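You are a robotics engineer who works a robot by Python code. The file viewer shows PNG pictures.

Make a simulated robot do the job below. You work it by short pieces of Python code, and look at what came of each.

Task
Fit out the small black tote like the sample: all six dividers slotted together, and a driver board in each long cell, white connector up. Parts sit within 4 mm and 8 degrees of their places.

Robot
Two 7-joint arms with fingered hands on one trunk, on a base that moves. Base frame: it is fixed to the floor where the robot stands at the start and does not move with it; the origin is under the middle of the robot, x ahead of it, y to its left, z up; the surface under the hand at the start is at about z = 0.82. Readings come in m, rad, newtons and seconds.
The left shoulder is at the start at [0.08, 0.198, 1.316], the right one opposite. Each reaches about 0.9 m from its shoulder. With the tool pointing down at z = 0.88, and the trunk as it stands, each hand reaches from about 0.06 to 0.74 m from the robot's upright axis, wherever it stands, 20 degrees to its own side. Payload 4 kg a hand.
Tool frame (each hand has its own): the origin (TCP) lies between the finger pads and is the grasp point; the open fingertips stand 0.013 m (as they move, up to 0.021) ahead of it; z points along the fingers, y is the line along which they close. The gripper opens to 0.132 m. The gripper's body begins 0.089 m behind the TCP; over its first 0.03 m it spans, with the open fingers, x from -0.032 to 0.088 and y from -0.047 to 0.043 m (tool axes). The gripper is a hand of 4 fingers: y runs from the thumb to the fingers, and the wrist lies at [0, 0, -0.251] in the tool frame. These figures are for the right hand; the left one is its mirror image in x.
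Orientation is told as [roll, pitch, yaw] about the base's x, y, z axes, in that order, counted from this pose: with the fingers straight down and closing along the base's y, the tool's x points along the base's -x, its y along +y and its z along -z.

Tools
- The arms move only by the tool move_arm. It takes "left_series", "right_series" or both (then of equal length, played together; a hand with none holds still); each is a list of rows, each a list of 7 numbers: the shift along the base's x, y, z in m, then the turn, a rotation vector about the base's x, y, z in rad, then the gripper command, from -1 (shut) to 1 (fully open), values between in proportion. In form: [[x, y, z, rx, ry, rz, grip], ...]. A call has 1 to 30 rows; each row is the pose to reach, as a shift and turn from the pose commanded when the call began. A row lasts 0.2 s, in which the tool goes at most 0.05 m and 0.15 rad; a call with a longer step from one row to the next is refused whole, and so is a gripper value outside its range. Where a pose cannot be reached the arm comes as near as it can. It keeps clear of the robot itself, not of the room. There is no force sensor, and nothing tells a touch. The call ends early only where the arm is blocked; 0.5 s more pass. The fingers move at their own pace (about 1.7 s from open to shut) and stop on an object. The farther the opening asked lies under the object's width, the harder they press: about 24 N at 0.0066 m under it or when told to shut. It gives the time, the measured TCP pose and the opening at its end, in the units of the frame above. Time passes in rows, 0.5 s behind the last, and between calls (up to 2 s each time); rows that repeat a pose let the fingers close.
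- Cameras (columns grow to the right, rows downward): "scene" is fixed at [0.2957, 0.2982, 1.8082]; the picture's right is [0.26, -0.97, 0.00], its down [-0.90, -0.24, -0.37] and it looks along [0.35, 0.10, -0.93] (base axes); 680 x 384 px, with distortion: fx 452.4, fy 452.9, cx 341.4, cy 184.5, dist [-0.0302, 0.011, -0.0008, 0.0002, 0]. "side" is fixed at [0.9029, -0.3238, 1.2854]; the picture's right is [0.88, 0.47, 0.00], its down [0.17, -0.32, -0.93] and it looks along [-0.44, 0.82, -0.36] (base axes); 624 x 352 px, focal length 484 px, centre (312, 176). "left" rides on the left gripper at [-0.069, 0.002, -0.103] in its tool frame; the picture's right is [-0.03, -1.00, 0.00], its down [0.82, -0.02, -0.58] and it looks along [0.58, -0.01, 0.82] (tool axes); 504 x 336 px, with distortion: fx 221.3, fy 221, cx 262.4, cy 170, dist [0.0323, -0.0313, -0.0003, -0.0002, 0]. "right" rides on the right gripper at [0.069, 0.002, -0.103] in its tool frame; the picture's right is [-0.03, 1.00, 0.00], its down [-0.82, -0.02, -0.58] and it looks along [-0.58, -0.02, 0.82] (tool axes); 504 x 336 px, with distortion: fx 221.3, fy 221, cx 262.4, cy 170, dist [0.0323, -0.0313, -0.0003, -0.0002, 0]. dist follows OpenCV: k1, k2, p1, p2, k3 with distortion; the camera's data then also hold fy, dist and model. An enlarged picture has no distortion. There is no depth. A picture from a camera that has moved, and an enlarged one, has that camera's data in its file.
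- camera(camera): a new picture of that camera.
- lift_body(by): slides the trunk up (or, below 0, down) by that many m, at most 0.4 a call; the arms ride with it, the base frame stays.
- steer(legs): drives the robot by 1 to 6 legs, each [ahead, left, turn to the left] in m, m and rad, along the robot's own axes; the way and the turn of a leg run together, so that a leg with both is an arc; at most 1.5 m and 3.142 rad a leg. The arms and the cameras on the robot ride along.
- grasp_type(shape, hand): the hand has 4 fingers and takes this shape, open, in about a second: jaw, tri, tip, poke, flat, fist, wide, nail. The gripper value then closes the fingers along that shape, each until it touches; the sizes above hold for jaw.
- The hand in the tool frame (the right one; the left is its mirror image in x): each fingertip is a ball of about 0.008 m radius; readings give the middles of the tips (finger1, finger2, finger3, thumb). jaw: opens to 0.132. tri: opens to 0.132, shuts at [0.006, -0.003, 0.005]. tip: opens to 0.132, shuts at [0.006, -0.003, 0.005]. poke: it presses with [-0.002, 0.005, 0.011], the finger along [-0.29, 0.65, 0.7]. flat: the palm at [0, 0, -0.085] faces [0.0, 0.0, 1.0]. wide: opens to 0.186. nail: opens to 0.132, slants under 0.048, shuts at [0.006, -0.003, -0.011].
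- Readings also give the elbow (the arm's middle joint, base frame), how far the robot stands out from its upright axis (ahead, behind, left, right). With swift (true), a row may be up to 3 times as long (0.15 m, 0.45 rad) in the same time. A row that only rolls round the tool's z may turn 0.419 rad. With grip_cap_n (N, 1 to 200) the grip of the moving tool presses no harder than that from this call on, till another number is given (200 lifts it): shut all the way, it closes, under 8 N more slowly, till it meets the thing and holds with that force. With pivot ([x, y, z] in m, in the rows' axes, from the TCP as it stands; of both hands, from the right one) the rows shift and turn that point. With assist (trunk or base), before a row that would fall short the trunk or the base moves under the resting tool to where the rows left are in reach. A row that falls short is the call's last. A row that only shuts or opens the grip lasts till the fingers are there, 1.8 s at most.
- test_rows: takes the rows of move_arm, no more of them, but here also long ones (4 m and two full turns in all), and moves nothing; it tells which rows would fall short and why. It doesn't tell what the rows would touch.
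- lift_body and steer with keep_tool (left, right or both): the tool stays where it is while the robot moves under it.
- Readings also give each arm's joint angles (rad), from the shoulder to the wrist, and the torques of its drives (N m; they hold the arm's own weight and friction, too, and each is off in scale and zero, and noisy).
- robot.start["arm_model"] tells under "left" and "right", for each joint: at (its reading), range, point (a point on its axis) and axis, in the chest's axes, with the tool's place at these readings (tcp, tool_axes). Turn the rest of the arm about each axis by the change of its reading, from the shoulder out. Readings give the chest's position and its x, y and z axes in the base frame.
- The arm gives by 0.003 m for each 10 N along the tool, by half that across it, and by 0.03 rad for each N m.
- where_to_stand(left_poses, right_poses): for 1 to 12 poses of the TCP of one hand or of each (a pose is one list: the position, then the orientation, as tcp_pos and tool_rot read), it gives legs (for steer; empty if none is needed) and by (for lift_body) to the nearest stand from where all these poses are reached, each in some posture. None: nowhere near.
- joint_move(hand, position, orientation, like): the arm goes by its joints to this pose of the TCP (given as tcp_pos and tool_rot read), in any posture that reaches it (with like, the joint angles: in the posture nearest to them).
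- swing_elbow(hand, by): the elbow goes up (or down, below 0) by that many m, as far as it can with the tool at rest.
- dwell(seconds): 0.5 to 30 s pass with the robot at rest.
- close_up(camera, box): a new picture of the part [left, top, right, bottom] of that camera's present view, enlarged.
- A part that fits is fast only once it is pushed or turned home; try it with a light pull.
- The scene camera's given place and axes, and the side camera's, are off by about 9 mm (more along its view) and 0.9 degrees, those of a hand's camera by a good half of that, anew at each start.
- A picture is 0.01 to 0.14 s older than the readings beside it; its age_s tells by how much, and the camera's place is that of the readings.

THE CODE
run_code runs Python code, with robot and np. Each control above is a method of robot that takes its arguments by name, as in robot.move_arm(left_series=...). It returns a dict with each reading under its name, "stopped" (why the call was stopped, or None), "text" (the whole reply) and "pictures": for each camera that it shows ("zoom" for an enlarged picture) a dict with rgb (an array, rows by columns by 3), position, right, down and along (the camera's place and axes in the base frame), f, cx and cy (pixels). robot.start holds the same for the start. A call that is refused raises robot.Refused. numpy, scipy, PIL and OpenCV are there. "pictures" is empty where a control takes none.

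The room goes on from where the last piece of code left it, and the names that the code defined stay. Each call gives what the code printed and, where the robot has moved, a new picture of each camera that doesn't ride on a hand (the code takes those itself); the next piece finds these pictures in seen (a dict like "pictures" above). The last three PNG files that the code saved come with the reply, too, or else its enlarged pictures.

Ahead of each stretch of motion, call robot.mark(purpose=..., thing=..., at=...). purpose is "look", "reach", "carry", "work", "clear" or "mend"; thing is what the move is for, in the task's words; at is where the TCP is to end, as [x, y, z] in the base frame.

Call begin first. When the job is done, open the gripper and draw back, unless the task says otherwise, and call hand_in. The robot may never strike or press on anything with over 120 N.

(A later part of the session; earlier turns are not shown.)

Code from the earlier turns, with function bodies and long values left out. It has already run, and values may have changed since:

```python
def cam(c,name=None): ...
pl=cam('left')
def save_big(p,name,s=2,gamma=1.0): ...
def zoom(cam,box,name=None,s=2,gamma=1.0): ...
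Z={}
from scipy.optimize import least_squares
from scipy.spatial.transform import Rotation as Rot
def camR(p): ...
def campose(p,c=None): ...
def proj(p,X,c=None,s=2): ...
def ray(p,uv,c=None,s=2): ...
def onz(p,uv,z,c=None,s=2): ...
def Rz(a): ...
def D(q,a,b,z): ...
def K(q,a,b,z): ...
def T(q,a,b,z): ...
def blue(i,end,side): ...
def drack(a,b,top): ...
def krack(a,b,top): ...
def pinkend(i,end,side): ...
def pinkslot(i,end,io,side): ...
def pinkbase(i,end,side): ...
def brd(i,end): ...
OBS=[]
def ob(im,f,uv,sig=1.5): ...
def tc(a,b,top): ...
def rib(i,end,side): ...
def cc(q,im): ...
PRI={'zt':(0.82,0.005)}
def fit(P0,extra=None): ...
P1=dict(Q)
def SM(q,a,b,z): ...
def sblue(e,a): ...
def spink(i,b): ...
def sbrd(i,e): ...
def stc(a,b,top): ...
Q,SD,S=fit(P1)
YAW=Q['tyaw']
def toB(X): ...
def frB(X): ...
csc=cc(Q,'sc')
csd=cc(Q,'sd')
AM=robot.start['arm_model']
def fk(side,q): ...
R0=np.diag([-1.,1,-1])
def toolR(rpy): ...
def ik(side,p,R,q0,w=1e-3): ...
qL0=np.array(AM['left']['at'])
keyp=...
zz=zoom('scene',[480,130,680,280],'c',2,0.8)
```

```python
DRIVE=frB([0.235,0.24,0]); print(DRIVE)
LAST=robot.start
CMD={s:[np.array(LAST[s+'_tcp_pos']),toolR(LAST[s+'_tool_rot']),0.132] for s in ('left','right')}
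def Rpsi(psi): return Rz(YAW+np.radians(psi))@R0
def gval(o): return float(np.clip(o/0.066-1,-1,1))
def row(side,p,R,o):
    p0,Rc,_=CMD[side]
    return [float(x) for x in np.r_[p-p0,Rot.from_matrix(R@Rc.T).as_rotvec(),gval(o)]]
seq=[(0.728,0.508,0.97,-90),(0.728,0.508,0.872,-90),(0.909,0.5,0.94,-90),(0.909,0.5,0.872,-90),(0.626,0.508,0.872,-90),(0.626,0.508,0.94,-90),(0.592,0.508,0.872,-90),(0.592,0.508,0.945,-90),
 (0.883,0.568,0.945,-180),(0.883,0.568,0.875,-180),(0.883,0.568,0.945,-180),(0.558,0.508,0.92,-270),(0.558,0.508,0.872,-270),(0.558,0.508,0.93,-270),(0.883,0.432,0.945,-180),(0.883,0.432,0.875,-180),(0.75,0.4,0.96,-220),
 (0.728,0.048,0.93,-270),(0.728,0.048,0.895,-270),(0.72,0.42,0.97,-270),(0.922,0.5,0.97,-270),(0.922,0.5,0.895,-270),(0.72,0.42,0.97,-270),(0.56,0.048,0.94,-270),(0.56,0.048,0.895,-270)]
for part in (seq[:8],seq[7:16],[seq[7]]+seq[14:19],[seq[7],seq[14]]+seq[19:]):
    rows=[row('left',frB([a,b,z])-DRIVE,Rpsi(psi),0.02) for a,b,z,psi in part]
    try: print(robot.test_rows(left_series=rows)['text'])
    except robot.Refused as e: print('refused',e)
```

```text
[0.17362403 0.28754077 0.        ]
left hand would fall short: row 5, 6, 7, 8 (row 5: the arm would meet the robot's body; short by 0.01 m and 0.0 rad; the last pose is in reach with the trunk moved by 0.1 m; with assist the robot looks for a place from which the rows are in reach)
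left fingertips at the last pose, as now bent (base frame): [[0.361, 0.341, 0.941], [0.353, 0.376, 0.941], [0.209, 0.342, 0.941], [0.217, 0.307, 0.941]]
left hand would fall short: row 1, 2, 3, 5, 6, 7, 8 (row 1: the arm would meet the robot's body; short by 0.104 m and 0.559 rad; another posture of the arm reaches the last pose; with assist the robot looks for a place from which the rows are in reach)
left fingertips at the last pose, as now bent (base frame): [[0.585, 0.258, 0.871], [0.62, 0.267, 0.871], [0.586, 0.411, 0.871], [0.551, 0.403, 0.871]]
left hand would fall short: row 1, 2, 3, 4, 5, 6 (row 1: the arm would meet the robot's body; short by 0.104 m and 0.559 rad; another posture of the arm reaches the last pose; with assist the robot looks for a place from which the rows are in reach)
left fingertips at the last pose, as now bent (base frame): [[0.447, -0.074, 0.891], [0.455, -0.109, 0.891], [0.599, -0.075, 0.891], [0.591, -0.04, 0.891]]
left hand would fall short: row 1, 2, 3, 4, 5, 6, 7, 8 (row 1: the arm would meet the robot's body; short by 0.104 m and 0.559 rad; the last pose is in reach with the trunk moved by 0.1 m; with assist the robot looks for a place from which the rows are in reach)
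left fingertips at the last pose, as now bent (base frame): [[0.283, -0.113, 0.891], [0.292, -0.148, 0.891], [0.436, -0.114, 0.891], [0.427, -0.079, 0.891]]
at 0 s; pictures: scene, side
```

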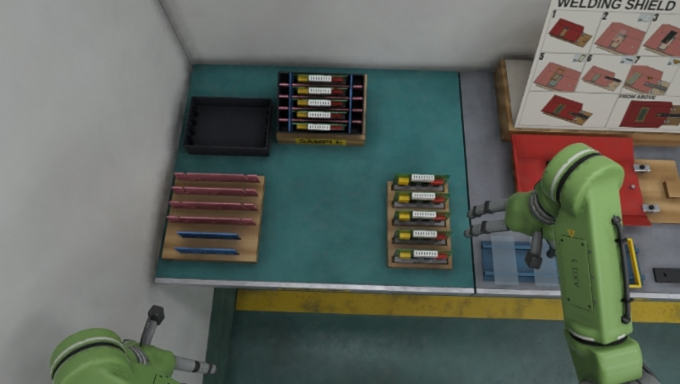

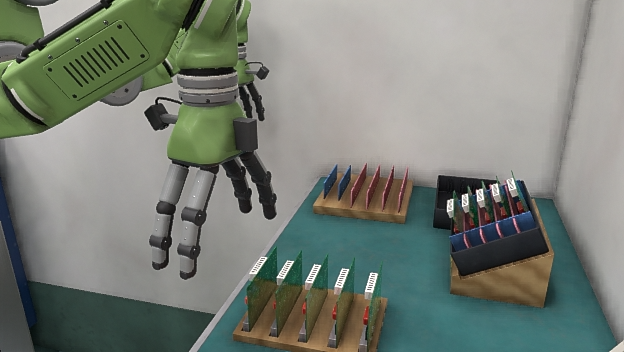

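```python
import re
def emu(st,a,b,z,psi):
    # pose as it would be if the robot stood at st=(A,B,heading rel. bench,dz), told for the present stand
    h=np.radians(st[2]); p=Rz(-h)@np.array([a-st[0],b-st[1],z-st[3]]); return p,Rz(np.radians(psi)-h)@R0
parkR=[float(x) for x in [0.28-0.577,-0.38-0.05,0,0,0,0,1]]
def test(st,part):
    rows=[row('left',*emu(st,*w),0.02) for w in part]
    t=robot.test_rows(left_series=rows,right_series=[parkR]*len(rows))['text']
    return ' / '.join(l[:130] for l in t.split('\n') if 'fingertips' not in l)
s1=[(0.728,0.508,0.97,-90),(0.927,0.5,0.975,-90),(0.909,0.5,0.872,-90),(0.626,0.508,0.872,-90),(0.626,0.508,0.94,-90),(0.592,0.508,0.872,-90),(0.592,0.508,0.945,-90),(0.558,0.508,0.872,-90),(0.558,0.508,0.945,-90)]
for h in (-13.3,0):
  for Bs in (0.30,0.40):
    for dz in (0,0.09):
        off=Rz(np.radians(h))@np.array([0.077,0.195,0]); As=0.35 if Bs<0.35 else 0.33
        st=(As-off[0],Bs-off[1],h,dz)
        print(np.round(st,3),test(st,s1))
```

```text
[  0.23    0.128 -13.3     0.   ] right hand would fall short: row 1, 2, 3, 4, 5, 6, 7, 8, 9 (row 1: joint 3, 6 at its end (1 is at the shoulder); short by 0.369 m 
[  0.23    0.128 -13.3     0.09 ] left hand would fall short: row 3 (row 3: the arm is stretched; short by 0.011 m and 0.0 rad; another posture of the arm reaches t / right hand would fall short: row 1, 2, 3, 4, 5, 6, 7, 8, 9 (row 1: joint 3, 6 at its end (1 is at the shoulder); short by 0.369 m 
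[  0.21    0.228 -13.3     0.   ] left hand would fall short: row 5, 7, 8, 9 (row 5: the arm would meet the robot's body; short by 0.034 m and 0.0 rad; the last pos / right hand would fall short: row 1, 2, 3, 4, 5, 6, 7, 8, 9 (row 1: joint 3, 6 at its end (1 is at the shoulder); short by 0.369 m 
[  0.21    0.228 -13.3     0.09 ] right hand would fall short: row 1, 2, 3, 4, 5, 6, 7, 8, 9 (row 1: joint 3, 6 at its end (1 is at the shoulder); short by 0.369 m 
[0.273 0.105 0.    0.   ] left hand would fall short: row 7, 9 (row 7: the arm would meet the robot's body; short by 0.035 m and 0.0 rad; the last pose is i / right hand would fall short: row 1, 2, 3, 4, 5, 6, 7, 8, 9 (row 1: joint 3, 6 at its end (1 is at the shoulder); short by 0.369 m 
[0.273 0.105 0.    0.09 ] left hand would fall short: row 3 (row 3: the arm is stretched; short by 0.011 m and 0.0 rad; another posture of the arm reaches t / right hand would fall short: row 1, 2, 3, 4, 5, 6, 7, 8, 9 (row 1: joint 3, 6 at its end (1 is at the shoulder); short by 0.369 m 
[0.253 0.205 0.    0.   ] left hand would fall short: row 5, 7, 8, 9 (row 5: the arm would meet the robot's body; short by 0.011 m and 0.0 rad; the last pos / right hand would fall short: row 1, 2, 3, 4, 5, 6, 7, 8, 9 (row 1: joint 3, 6 at its end (1 is at the shoulder); short by 0.369 m 
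[0.253 0.205 0.    0.09 ] right hand would fall short: row 1, 2, 3, 4, 5, 6, 7, 8, 9 (row 1: joint 3, 6 at its end (1 is at the shoulder); short by 0.369 m
at 0 s; pictures: scene, side
```

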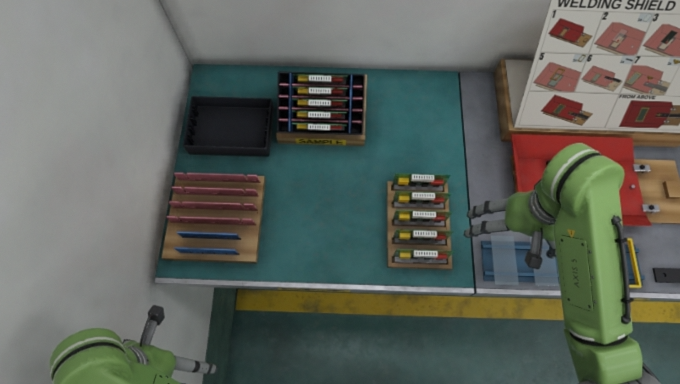

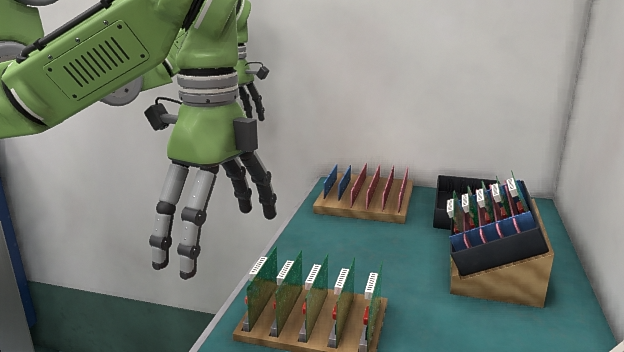

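```python
parkR=[float(x) for x in [0.33-0.577,-0.42-0.05,-0.075,0,0,0,1]]
def test(st,part):
    rows=[row('left',*emu(st,*w),0.02) for w in part]
    t=robot.test_rows(left_series=rows,right_series=[parkR]*len(rows))['text']
    return ' / '.join(l[:150] for l in t.split('\n') if 'fingertips' not in l)
s1=[(0.728,0.508,0.97,-90),(0.927,0.5,0.975,-90),(0.909,0.5,0.868,-90),(0.626,0.508,0.868,-90),(0.626,0.508,0.94,-90),(0.592,0.508,0.868,-90),(0.592,0.508,0.945,-90),(0.558,0.508,0.868,-90),(0.558,0.508,0.945,-90),(0.883,0.568,0.945,-180),(0.883,0.568,0.87,-180)]
s2=[(0.728,0.508,0.97,-90),(0.883,0.568,0.945,-180),(0.558,0.508,0.92,-270),(0.558,0.508,0.868,-270),(0.558,0.508,0.94,-270),(0.883,0.432,0.945,-180),(0.883,0.432,0.87,-180)]
s3=[(0.728,0.508,0.97,-90),(0.75,0.4,0.96,-220),(0.728,0.048,0.93,-270),(0.728,0.048,0.89,-270),(0.72,0.42,0.97,-270),(0.927,0.5,0.97,-270),(0.927,0.5,0.89,-270),(0.72,0.42,0.97,-270),(0.56,0.048,0.94,-270),(0.56,0.048,0.89,-270)]
for st in [(0.21,0.228,-13.3,0.09),(0.225,0.228,-13.3,0.09),(0.225,0.21,-13.3,0.09),(0.24,0.21,-13.3,0.09),(0.225,0.21,-13.3,0.06)]:
    print(st)
    for s in (s1,s2,s3): print('   ',test(st,s))
```

```text
(0.21, 0.228, -13.3, 0.09)
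    right hand would fall short: row 1, 2, 3, 4, 5, 6, 7, 8, 9, 10, 11 (row 1: the arm would meet the robot's body; short by 0.184 m and 0.0 rad; another 
    left hand would fall short: row 3, 4, 5, 6 (row 3: joint 6, 7 at its end (1 is at the shoulder); short by 0.115 m and 1.641 rad; another posture of th / right hand would fall short: row 1, 2, 3, 4, 5, 6, 7 (row 1: the arm would meet the robot's body; short by 0.184 m and 0.0 rad; another posture of the
    left hand would fall short: row 2, 3, 4, 5, 6, 7, 8, 9, 10 (row 2: joint 6, 7 at its end (1 is at the shoulder); short by 0.075 m and 2.688 rad; anoth / right hand would fall short: row 1, 2, 3, 4, 5, 6, 7, 8, 9, 10 (row 1: the arm would meet the robot's body; short by 0.184 m and 0.0 rad; another post
(0.225, 0.228, -13.3, 0.09)
    right hand would fall short: row 1, 2, 3, 4, 5, 6, 7, 8, 9, 10, 11 (row 1: the arm would meet the robot's body; short by 0.184 m and 0.0 rad; another 
    left hand would fall short: row 3, 4, 5, 6 (row 3: joint 6, 7 at its end (1 is at the shoulder); short by 0.112 m and 1.588 rad; another posture of th / right hand would fall short: row 1, 2, 3, 4, 5, 6, 7 (row 1: the arm would meet the robot's body; short by 0.184 m and 0.0 rad; another posture of the
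    left hand would fall short: row 2, 3, 4, 5, 6, 7, 8, 9, 10 (row 2: joint 6, 7 at its end (1 is at the shoulder); short by 0.075 m and 2.67 rad; anothe / right hand would fall short: row 1, 2, 3, 4, 5, 6, 7, 8, 9, 10 (row 1: the arm would meet the robot's body; short by 0.184 m and 0.0 rad; another post
(0.225, 0.21, -13.3, 0.09)
    right hand would fall short: row 1, 2, 3, 4, 5, 6, 7, 8, 9, 10, 11 (row 1: the arm would meet the robot's body; short by 0.184 m and 0.0 rad; another 
    left hand would fall short: row 3, 4, 5, 6 (row 3: joint 6, 7 at its end (1 is at the shoulder); short by 0.11 m and 1.553 rad; another posture of the / right hand would fall short: row 1, 2, 3, 4, 5, 6, 7 (row 1: the arm would meet the robot's body; short by 0.184 m and 0.0 rad; another posture of the
    left hand would fall short: row 2, 3, 4, 5, 6, 7, 8, 9, 10 (row 2: joint 6, 7 at its end (1 is at the shoulder); short by 0.073 m and 2.635 rad; anoth / right hand would fall short: row 1, 2, 3, 4, 5, 6, 7, 8, 9, 10 (row 1: the arm would meet the robot's body; short by 0.184 m and 0.0 rad; another post
(0.24, 0.21, -13.3, 0.09)
    right hand would fall short: row 1, 2, 3, 4, 5, 6, 7, 8, 9, 10, 11 (row 1: the arm would meet the robot's body; short by 0.184 m and 0.0 rad; another 
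    left hand would fall short: row 3, 4, 5, 6 (row 3: joint 6, 7 at its end (1 is at the shoulder); short by 0.107 m and 1.518 rad; another posture of th / right hand would fall short: row 1, 2, 3, 4, 5, 6, 7 (row 1: the arm would meet the robot's body; short by 0.184 m and 0.0 rad; another posture of the
    left hand would fall short: row 2, 3, 4, 5, 6, 7, 8, 9, 10 (row 2: joint 6, 7 at its end (1 is at the shoulder); short by 0.074 m and 2.618 rad; anoth / right hand would fall short: row 1, 2, 3, 4, 5, 6, 7, 8, 9, 10 (row 1: the arm would meet the robot's body; short by 0.184 m and 0.0 rad; another post
(0.225, 0.21, -13.3, 0.06)
    left hand would fall short: row 9 (row 9: the arm would meet the robot's body; short by 0.029 m and 0.0 rad; another posture of the arm reaches the la / right hand would fall short: row 1, 2, 3, 4, 5, 6, 7, 8, 9, 10, 11 (row 1: the arm would meet the robot's body; short by 0.184 m and 0.0 rad; another 
    left hand would fall short: row 3, 4, 5, 6 (row 3: joint 6, 7 at its end (1 is at the shoulder); short by 0.108 m and 1.536 rad; another posture of th / right hand would fall short: row 1, 2, 3, 4, 5, 6, 7 (row 1: the arm would meet the robot's body; short by 0.184 m and 0.0 rad; another posture of the
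    left hand would fall short: row 2, 3, 4, 5, 6, 7, 8, 9, 10 (row 2: joint 6, 7 at its end (1 is at the shoulder); short by 0.073 m and 2.635 rad; the l / right hand would fall short: row 1, 2, 3, 4, 5, 6, 7, 8, 9, 10 (row 1: the arm would meet the robot's body; short by 0.184 m and 0.0 rad; another post
at 0 s; pictures: scene, side
```

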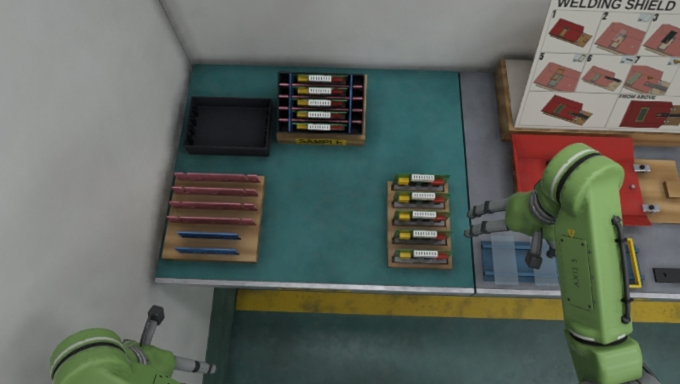

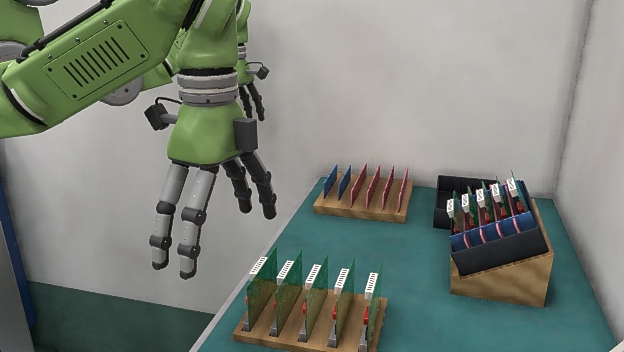

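```python
def test(st,part,pr):
    rows=[]
    for w in part:
        p,R=emu(st,*w); rows.append([float(x) for x in np.r_[p-CMD['left'][0],0,0,np.radians(w[3]-st[2]),-0.7]])
    t=robot.test_rows(left_series=rows,right_series=[pr[min(i,len(pr)-1)] for i in range(len(rows))])['text']
    return ' / '.join(l[:150] for l in t.split('\n') if 'fingertips' not in l)
pr_=[[0.60-0.577,-0.22-0.05,-0.03,0,0,-0.3,1],[0.50-0.577,-0.49-0.05,-0.05,0,0,-0.6,1]]
for st in [(0.21,0.228,-13.3,0.09),(0.225,0.228,-13.3,0.09),(0.225,0.21,-13.3,0.09),(0.24,0.21,-13.3,0.09),(0.225,0.21,-13.3,0.075)]:
    print(st)
    for s in (s1,s2,s3): print('   ',test(st,s,pr_))
```

```text
(0.21, 0.228, -13.3, 0.09)
    every row is in reach
    left hand would fall short: row 3 (row 3: the arm would meet the robot's body; short by 0.091 m and 0.419 rad; another posture of the arm reaches the 
    left hand would fall short: row 7 (row 7: the arm is stretched; short by 0.018 m and 0.0 rad; another posture of the arm reaches the last pose; with a
(0.225, 0.228, -13.3, 0.09)
    every row is in reach
    left hand would fall short: row 3 (row 3: the arm would meet the robot's body; short by 0.107 m and 0.506 rad; another posture of the arm reaches the 
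    every row is in reach
(0.225, 0.21, -13.3, 0.09)
    left hand would fall short: row 9 (row 9: the arm would meet the robot's body; short by 0.01 m and 0.0 rad; another posture of the arm reaches the las
    left hand would fall short: row 3 (row 3: the arm would meet the robot's body; short by 0.104 m and 0.506 rad; another posture of the arm reaches the 
    every row is in reach
(0.24, 0.21, -13.3, 0.09)
    every row is in reach
    left hand would fall short: row 3 (row 3: the arm would meet the robot's body; short by 0.118 m and 0.576 rad; another posture of the arm reaches the 
    every row is in reach
(0.225, 0.21, -13.3, 0.075)
    left hand would fall short: row 9 (row 9: the arm would meet the robot's body; short by 0.009 m and 0.0 rad; another posture of the arm reaches the la
    left hand would fall short: row 3 (row 3: the arm would meet the robot's body; short by 0.104 m and 0.506 rad; another posture of the arm reaches the 
    every row is in reach
at 0 s; pictures: scene, side
```

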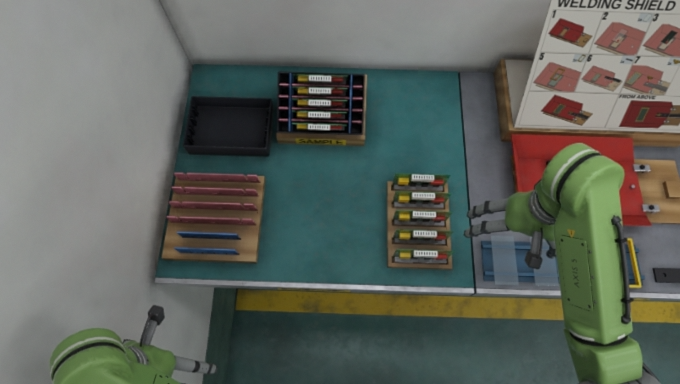

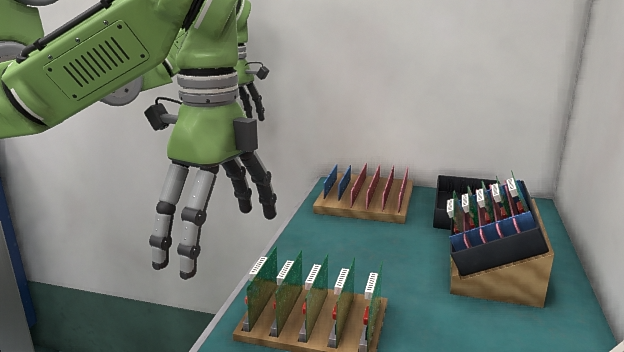

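```python
ST=np.array([0.228,0.222,0]); DRIVE=frB(ST); print(DRIVE)
def show(r,keys=('left_tcp_pos','left_tool_rot','left_opening','left_joint angles','left_joint torques','stopped')):
    for k in keys: print(k,r[k])
robot.mark(purpose='reach',thing='pink divider',at=[float(x) for x in frB([0.728,0.508,0.97])])
r=robot.lift_body(by=0.10); LAST=r
print(r['text'])
n=14
def ease(t): return t*t*(3-2*t)*0.6+0.4*t
pL=np.array(r['left_tcp_pos']); pR=np.array(r['right_tcp_pos'])
tgt=frB([0.728,0.508,0.97])-DRIVE
sh=np.array([0.078,-0.198]); v=pR[:2]-sh; a0=np.arctan2(v[1],v[0]); r0=np.linalg.norm(v)
n=17
Lr=[];Rr=[]
for i in range(1,n+1):
    s=ease(i/n)
    Lr.append([float(x) for x in np.r_[(tgt-pL)*s,0,0,(YAW-np.pi/2)*s,gval(0.132+(0.022-0.132)*s)]])
    a=a0+(np.radians(-35)-a0)*s; rr=r0+(0.51-r0)*s
    Rr.append([float(x) for x in np.r_[sh+rr*np.array([np.cos(a),np.sin(a)])-pR[:2],-0.05*s,0,0,-0.6*s,1]])
print(np.linalg.norm(np.diff(np.array(Rr)[:,:3],axis=0),axis=1).max())
print(robot.test_rows(left_series=Lr,right_series=Rr)['text'])
```

```text
[0.17094344 0.2684145  0.        ]
t: 1.8
left_tcp_pos: [0.2051, 0.5752, 1.0855]
left_tool_rot: [-0.001, 0.001, 0.0]
left_opening: 0.1319
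left_shape: jaw
left_fingertips: [[-0.0179, 0.0743, 0.0052], [0.018, 0.0737, 0.0055], [0.0182, -0.0739, 0.0049], [-0.0183, -0.0742, 0.0047]]
left_joint angles: [1.251, -0.37, 1.564, 0.862, 1.861, 2.847, 2.18]
left_joint torques: [-0.68, 8.37, 12.4, 5.05, 0.04, -0.07, 0.02]
left_elbow: [0.1133, 0.3002, 1.2264]
right_tcp_pos: [0.5763, 0.0493, 1.1299]
right_tool_rot: [-0.002, 0.003, 0.001]
right_opening: 0.1319
right_shape: jaw
right_fingertips: [[0.0189, 0.0733, 0.0052], [-0.0189, 0.0741, 0.0056], [-0.0179, -0.0737, 0.0046], [0.0182, -0.0737, 0.0053]]
right_joint angles: [-0.461, 0.593, 0.759, 0.705, 1.855, 2.85, 0.745]
right_joint torques: [1.1, 14.52, 12.75, 6.63, 0.38, 0.58, -0.11]
right_elbow: [0.3139, -0.0767, 1.2711]
trunk travel left (down, up): [-0.825, 0.015]
robot x, y, heading: [-0.0012, 0.0031, 0.002]
stands out: [0.638, 0.275, 0.658, 0.286]
chest position: [0.0031, 0.0024, 1.4113]
chest axes: [[1.0, 0.0, -0.002], [0.0, 1.0, -0.0017], [0.002, 0.0017, 1.0]]
0.04394875207504521
every row is in reach
left fingertips at the last pose, as now bent (base frame): [[0.497, 0.391, 0.966], [0.489, 0.426, 0.966], [0.345, 0.392, 0.966], [0.353, 0.357, 0.966]]
right fingertips at the last pose, as now bent (base frame): [[0.522, -0.42, 1.076], [0.551, -0.441, 1.076], [0.468, -0.563, 1.076], [0.438, -0.542, 1.076]]
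at 2 s; pictures: scene, side
```

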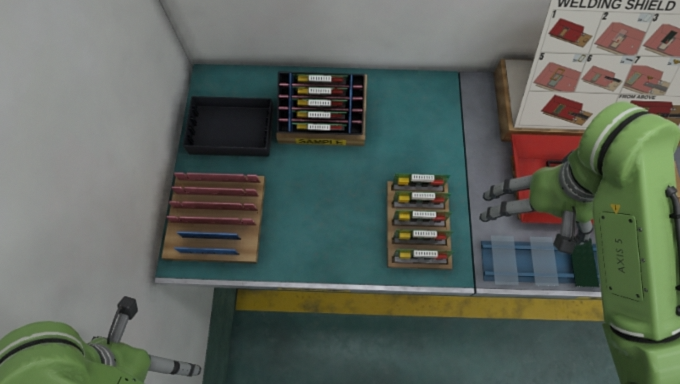

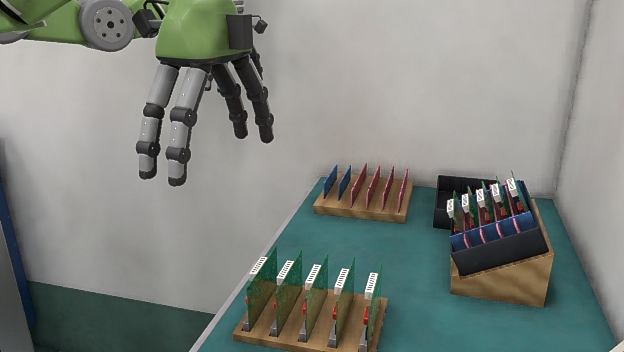

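```python
r=robot.move_arm(left_series=Lr,right_series=Rr); LAST=r
print(r['text']); print(tgt)
pl1=robot.camera(camera='left')['pictures']['left']; save_big(pl1,'a',2,0.8); Z['l_1']=pl1
pr1=robot.camera(camera='right')['pictures']['right']; save_big(pr1,'b',2,0.8)
```

```text
t: 6.3
left_tcp_pos: [0.4208, 0.391, 0.9703]
left_tool_rot: [0.001, 0.004, -1.335]
left_opening: 0.0224
left_shape: jaw
left_fingertips: [[-0.0184, 0.019, 0.0048], [0.0174, 0.0191, 0.005], [0.0175, -0.0194, 0.0054], [-0.0182, -0.0187, 0.0056]]
left_joint angles: [0.518, -0.344, 1.133, 1.089, 2.234, 2.393, 1.953]
left_joint torques: [-0.26, 8.33, 11.58, 5.67, 0.0, -0.04, 0.0]
left_elbow: [0.1561, 0.242, 1.1679]
right_tcp_pos: [0.4958, -0.4929, 1.0823]
right_tool_rot: [0.004, 0.0, -0.602]
right_opening: 0.1319
right_shape: jaw
right_fingertips: [[0.0189, 0.0733, 0.0052], [-0.0189, 0.0741, 0.0056], [-0.0179, -0.0737, 0.0046], [0.0182, -0.0737, 0.0053]]
right_joint angles: [0.623, 0.284, 0.939, 0.812, 1.948, 2.758, 0.354]
right_joint torques: [0.65, 12.11, 12.64, 6.3, 0.27, 0.66, -0.15]
right_elbow: [0.2564, -0.3241, 1.2315]
left joints allow a turn about the tool's z of: [5.061, -1.396]
right joints allow a turn about the tool's z of: [2.618, -3.665]
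trunk travel left (down, up): [-0.821, 0.019]
robot x, y, heading: [-0.0012, 0.0031, 0.002]
stands out: [0.563, 0.275, 0.445, 0.576]
chest position: [0.0032, 0.0001, 1.4153]
chest axes: [[1.0, 0.0, -0.002], [0.0, 1.0, 0.0005], [0.002, -0.0005, 1.0]]
[0.4209852  0.39315069 0.97      ]
at 6 s; pictures: scene, side, a.png, b.png
```

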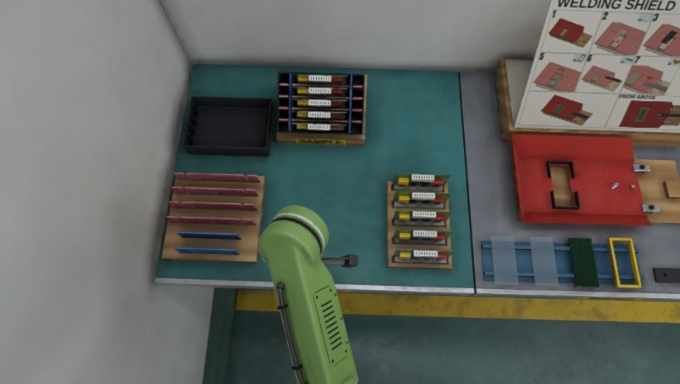

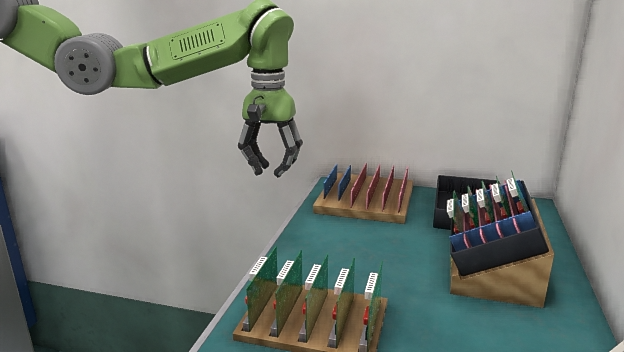

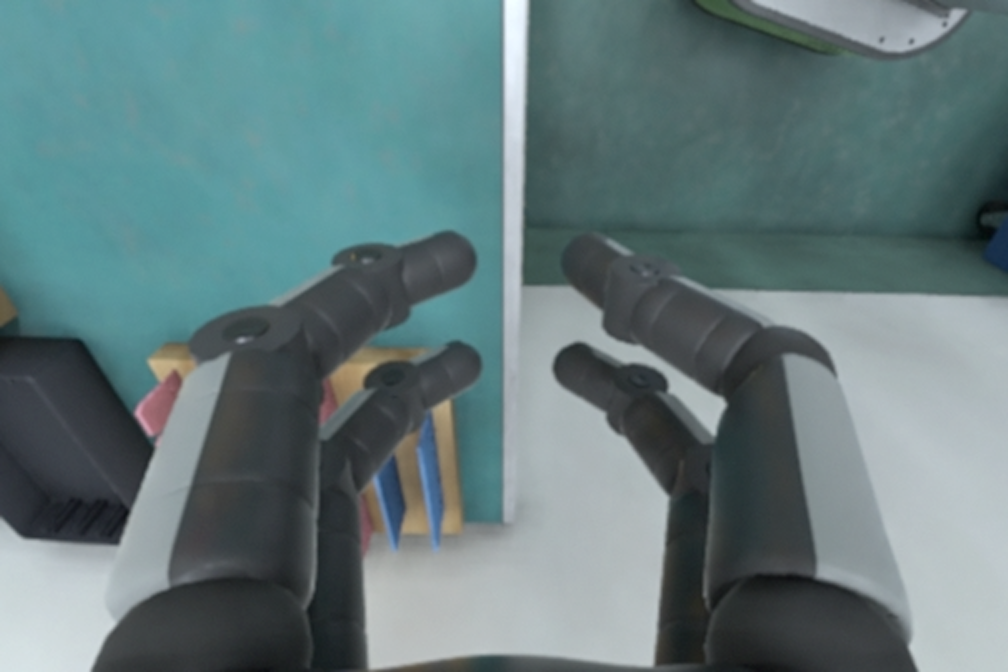

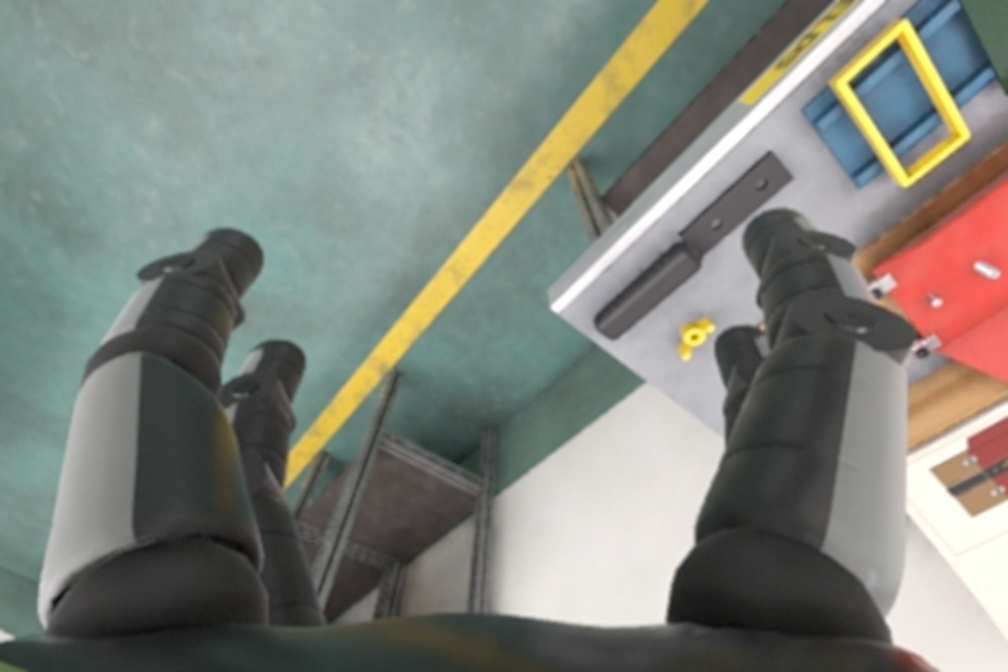

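```python
print('leg',toB(onz(pr1,(572,165),0)),'shelf',toB(onz(pr1,(700,100),0.15)), 'base',toB(onz(pl1,(700,5),0.05)),toB(onz(pl1,(760,5),0.3)),toB(onz(pl1,(890,55),0.3)))
Z['sd_hand1']=zoom('side',[215,120,321,180],'a',2,0.7)
p=Z['sd_hand1']
Rt=toolR(LAST['left_tool_rot']); tips=np.array(LAST['left_tcp_pos'])+np.array(LAST['left_fingertips'])@Rt.T
print(proj(p,tips,csd), p['f'])
print(proj(pl1,tips))
print((pl1['position']-np.array(LAST['left_tcp_pos']))@Rt, camR(pl1).T@Rt)
```

```text
leg [ 0.60693824 -0.67651226  0.        ] shelf [ 0.68227312 -0.39634182  0.15      ] base [0.18197596 0.17820075 0.05      ] [0.17677121 0.18374634 0.3       ] [-0.03599031  0.23328786  0.3       ]
[[761.33139236 604.31501987]
 [833.04226333 529.45835216]
 [611.82787109 511.7077849 ]
 [538.08755161 587.68804575]] 2836.9
[[459.19089776 260.02075636]
 [465.82995375 365.70896049]
 [589.14393255 367.58494755]
 [601.23314417 262.75184183]]
[-0.06902605  0.00316595 -0.10287381] [[-0.026219   -0.9996554  -0.00128075]
 [ 0.81653147 -0.02067686 -0.57693053]
 [ 0.57670524 -0.01617231  0.81679222]]
at 6 s; pictures: a.png
```

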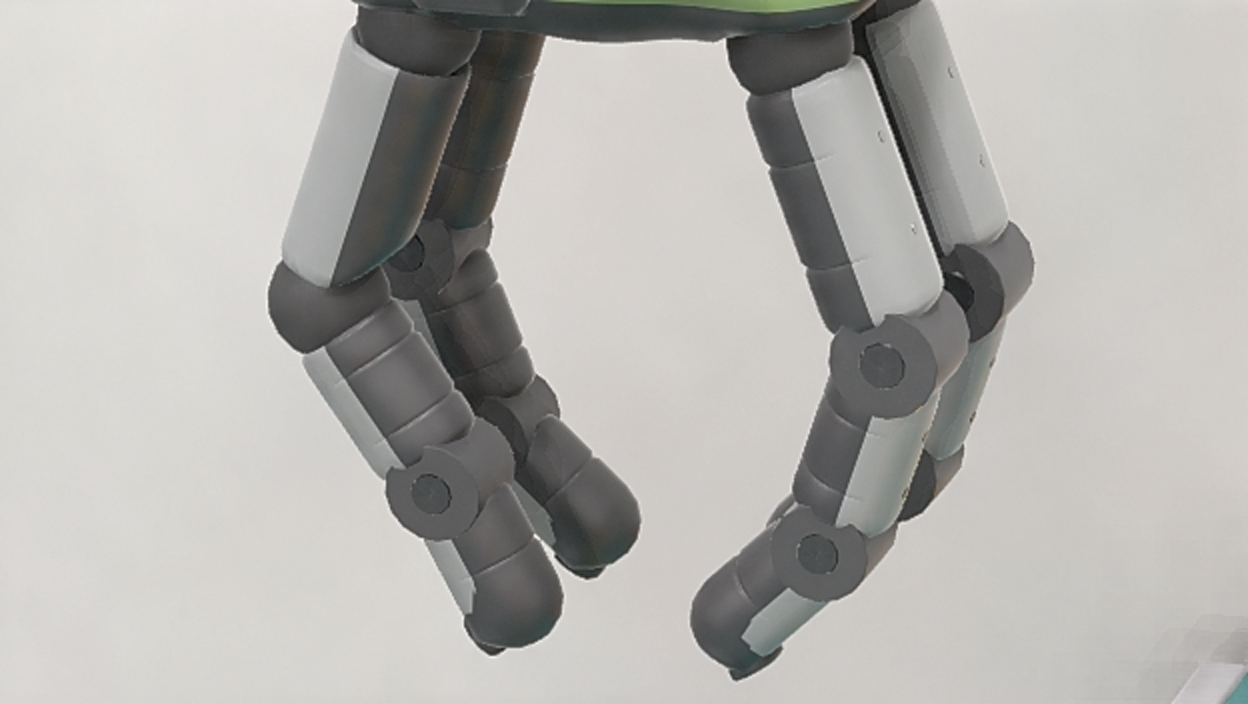

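```python
HANDOBS=[('sd_hand1',tips[0],(737,622)),('sd_hand1',tips[2],(594,522)),('sd_hand1',tips[3],(516,602))]
READ={'l_1':LAST}
robot.mark(purpose='reach',thing='pink divider',at=[float(x) for x in frB([0.728,0.508,0.97])])
r=robot.steer(legs=[[float(DRIVE[0]),float(DRIVE[1]),0.0]]); LAST=r
print(r['text']); print(toB(r['left_tcp_pos']))
Z['l_2']=robot.camera(camera='left')['pictures']['left']; save_big(Z['l_2'],'a',2,0.8); READ['l_2']=r
```

```text
t: 9.1
left_tcp_pos: [0.5941, 0.6613, 0.9697]
left_tool_rot: [-0.003, 0.0, -1.343]
left_opening: 0.0224
left_shape: jaw
left_fingertips: [[-0.0184, 0.019, 0.0048], [0.0174, 0.0191, 0.005], [0.0175, -0.0194, 0.0054], [-0.0182, -0.0187, 0.0056]]
left_joint angles: [0.52, -0.342, 1.138, 1.082, 2.232, 2.398, 1.939]
left_joint torques: [-0.02, 7.99, 11.87, 5.82, 0.05, 0.06, -0.03]
left_elbow: [0.3294, 0.5114, 1.1694]
right_tcp_pos: [0.6673, -0.2225, 1.0824]
right_tool_rot: [-0.001, 0.002, -0.607]
right_opening: 0.1319
right_shape: jaw
right_fingertips: [[0.0189, 0.0733, 0.0052], [-0.0189, 0.0741, 0.0056], [-0.0179, -0.0737, 0.0046], [0.0182, -0.0737, 0.0053]]
right_joint angles: [0.62, 0.283, 0.939, 0.81, 1.941, 2.758, 0.354]
right_joint torques: [1.62, 12.05, 13.14, 6.79, 0.29, 0.69, -0.14]
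right_elbow: [0.4274, -0.0548, 1.2313]
trunk travel left (down, up): [-0.825, 0.015]
robot x, y, heading: [0.1735, 0.2668, -0.003]
stands out: [0.564, 0.275, 0.447, 0.574]
chest position: [0.1765, 0.2706, 1.4143]
chest axes: [[1.0, -0.0016, -0.0026], [0.0016, 1.0, -0.0004], [0.0026, 0.0004, 1.0]]
[0.73005249 0.5072434  0.9697    ]
at 9 s; pictures: scene, side, a.png
```

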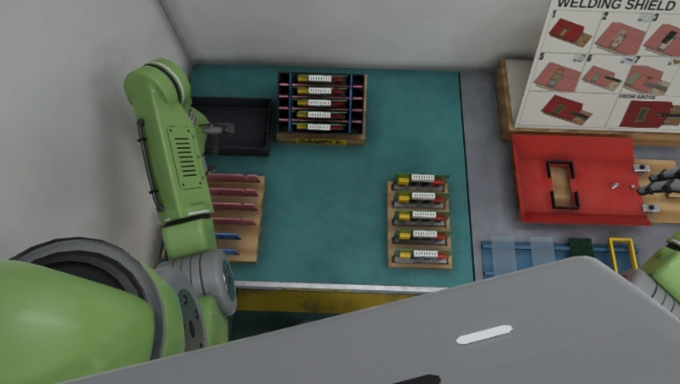

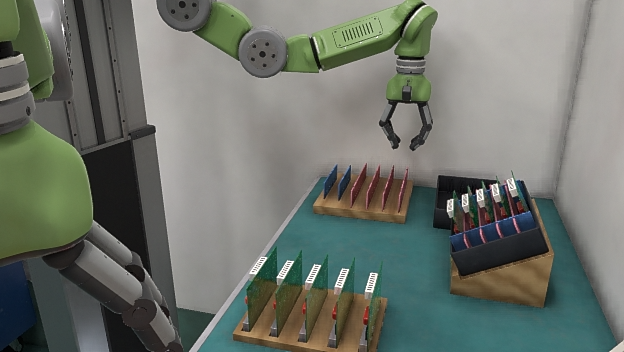

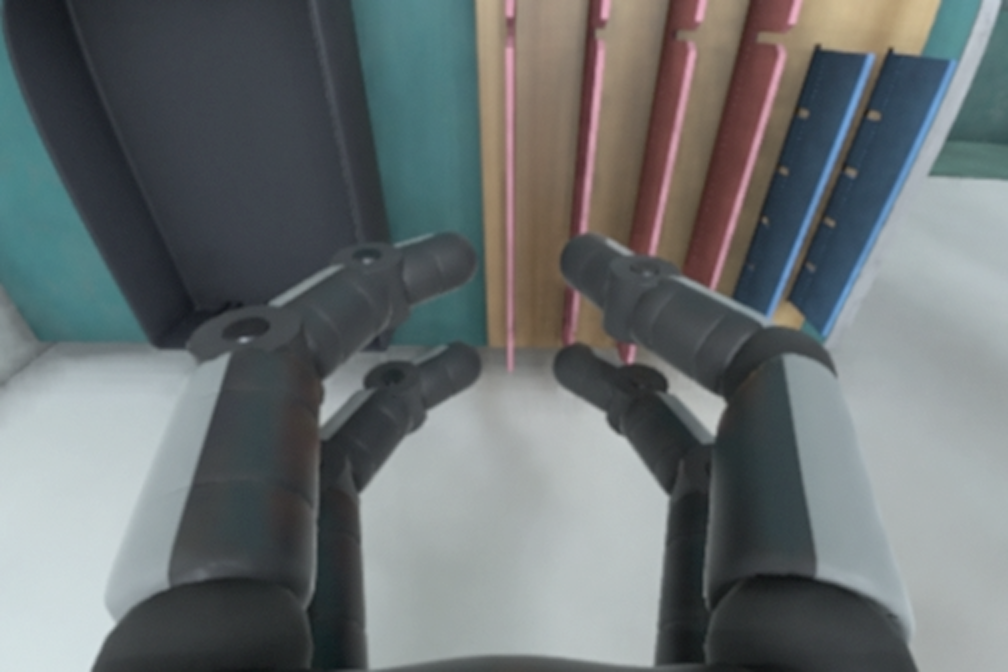

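```python
Z['l_2a']=zoom('left',[230,0,490,172],'a',3,0.8)
Z['l_2b']=zoom('left',[200,100,332,200],'b',3,0.8)
Z['sd_hand2']=zoom('side',[345,120,451,180],'c',2,0.8)
for k in ('l_2','l_2a','l_2b'): print({a:(b if a!='rgb' else b.shape) for a,b in Z[k].items()})
Rt=toolR(LAST['left_tool_rot']); tips=np.array(LAST['left_tcp_pos'])+np.array(LAST['left_fingertips'])@Rt.T
print(proj(Z['sd_hand2'],tips,csd)); print(proj(Z['l_2b'],tips,None,3))
print((Z['l_2']['position']-np.array(LAST['left_tcp_pos']))@Rt, camR(Z['l_2']).T@Rt)
```

```text
{'position': array([0.6135, 0.5945, 1.0723]), 'right': array([-0.9687, -0.2484,  0.0033]), 'down': array([-0.2008,  0.7906,  0.5784]), 'along': array([-0.1462,  0.5596, -0.8157]), 'f': 221.3, 'cx': 262.4, 'cy': 170.0, 'fy': 221.0, 'dist': array([ 0.0323, -0.0313, -0.0003, -0.0002,  0.    ]), 'model': 'radial', 'age_s': 0.022, 'rgb': (336, 504, 3)}
{'position': array([0.6135, 0.5945, 1.0723]), 'right': array([-0.9687, -0.2484,  0.0033]), 'down': array([-0.2008,  0.7906,  0.5784]), 'along': array([-0.1462,  0.5596, -0.8157]), 'f': 408.0, 'cx': 62.3, 'cy': 327.8, 'age_s': 0.022, 'rgb': (332, 504, 3)}
{'position': array([0.6135, 0.5945, 1.0723]), 'right': array([-0.9687, -0.2484,  0.0033]), 'down': array([-0.2008,  0.7906,  0.5784]), 'along': array([-0.1462,  0.5596, -0.8157]), 'f': 735.3, 'cx': 239.9, 'cy': 232.0, 'age_s': 0.022, 'rgb': (332, 504, 3)}
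[[830.0018851  302.97937982]
 [845.80932058 247.95726696]
 [639.92489954 233.8710595 ]
 [622.24963011 290.19284477]]
[[ 404.59460296  304.09810773]
 [ 437.39464729  828.95673003]
 [1051.33505473  837.20625935]
 [1111.21617042  315.97585867]]
[-0.06945544  0.00350548 -0.10261098] [[-2.32138426e-02 -9.99730489e-01 -2.59913082e-04]
 [ 8.15564769e-01 -1.87871320e-02 -5.78360745e-01]
 [ 5.78199988e-01 -1.36379513e-02  8.15781086e-01]]
at 9 s; pictures: a.png, b.png, c.png
```

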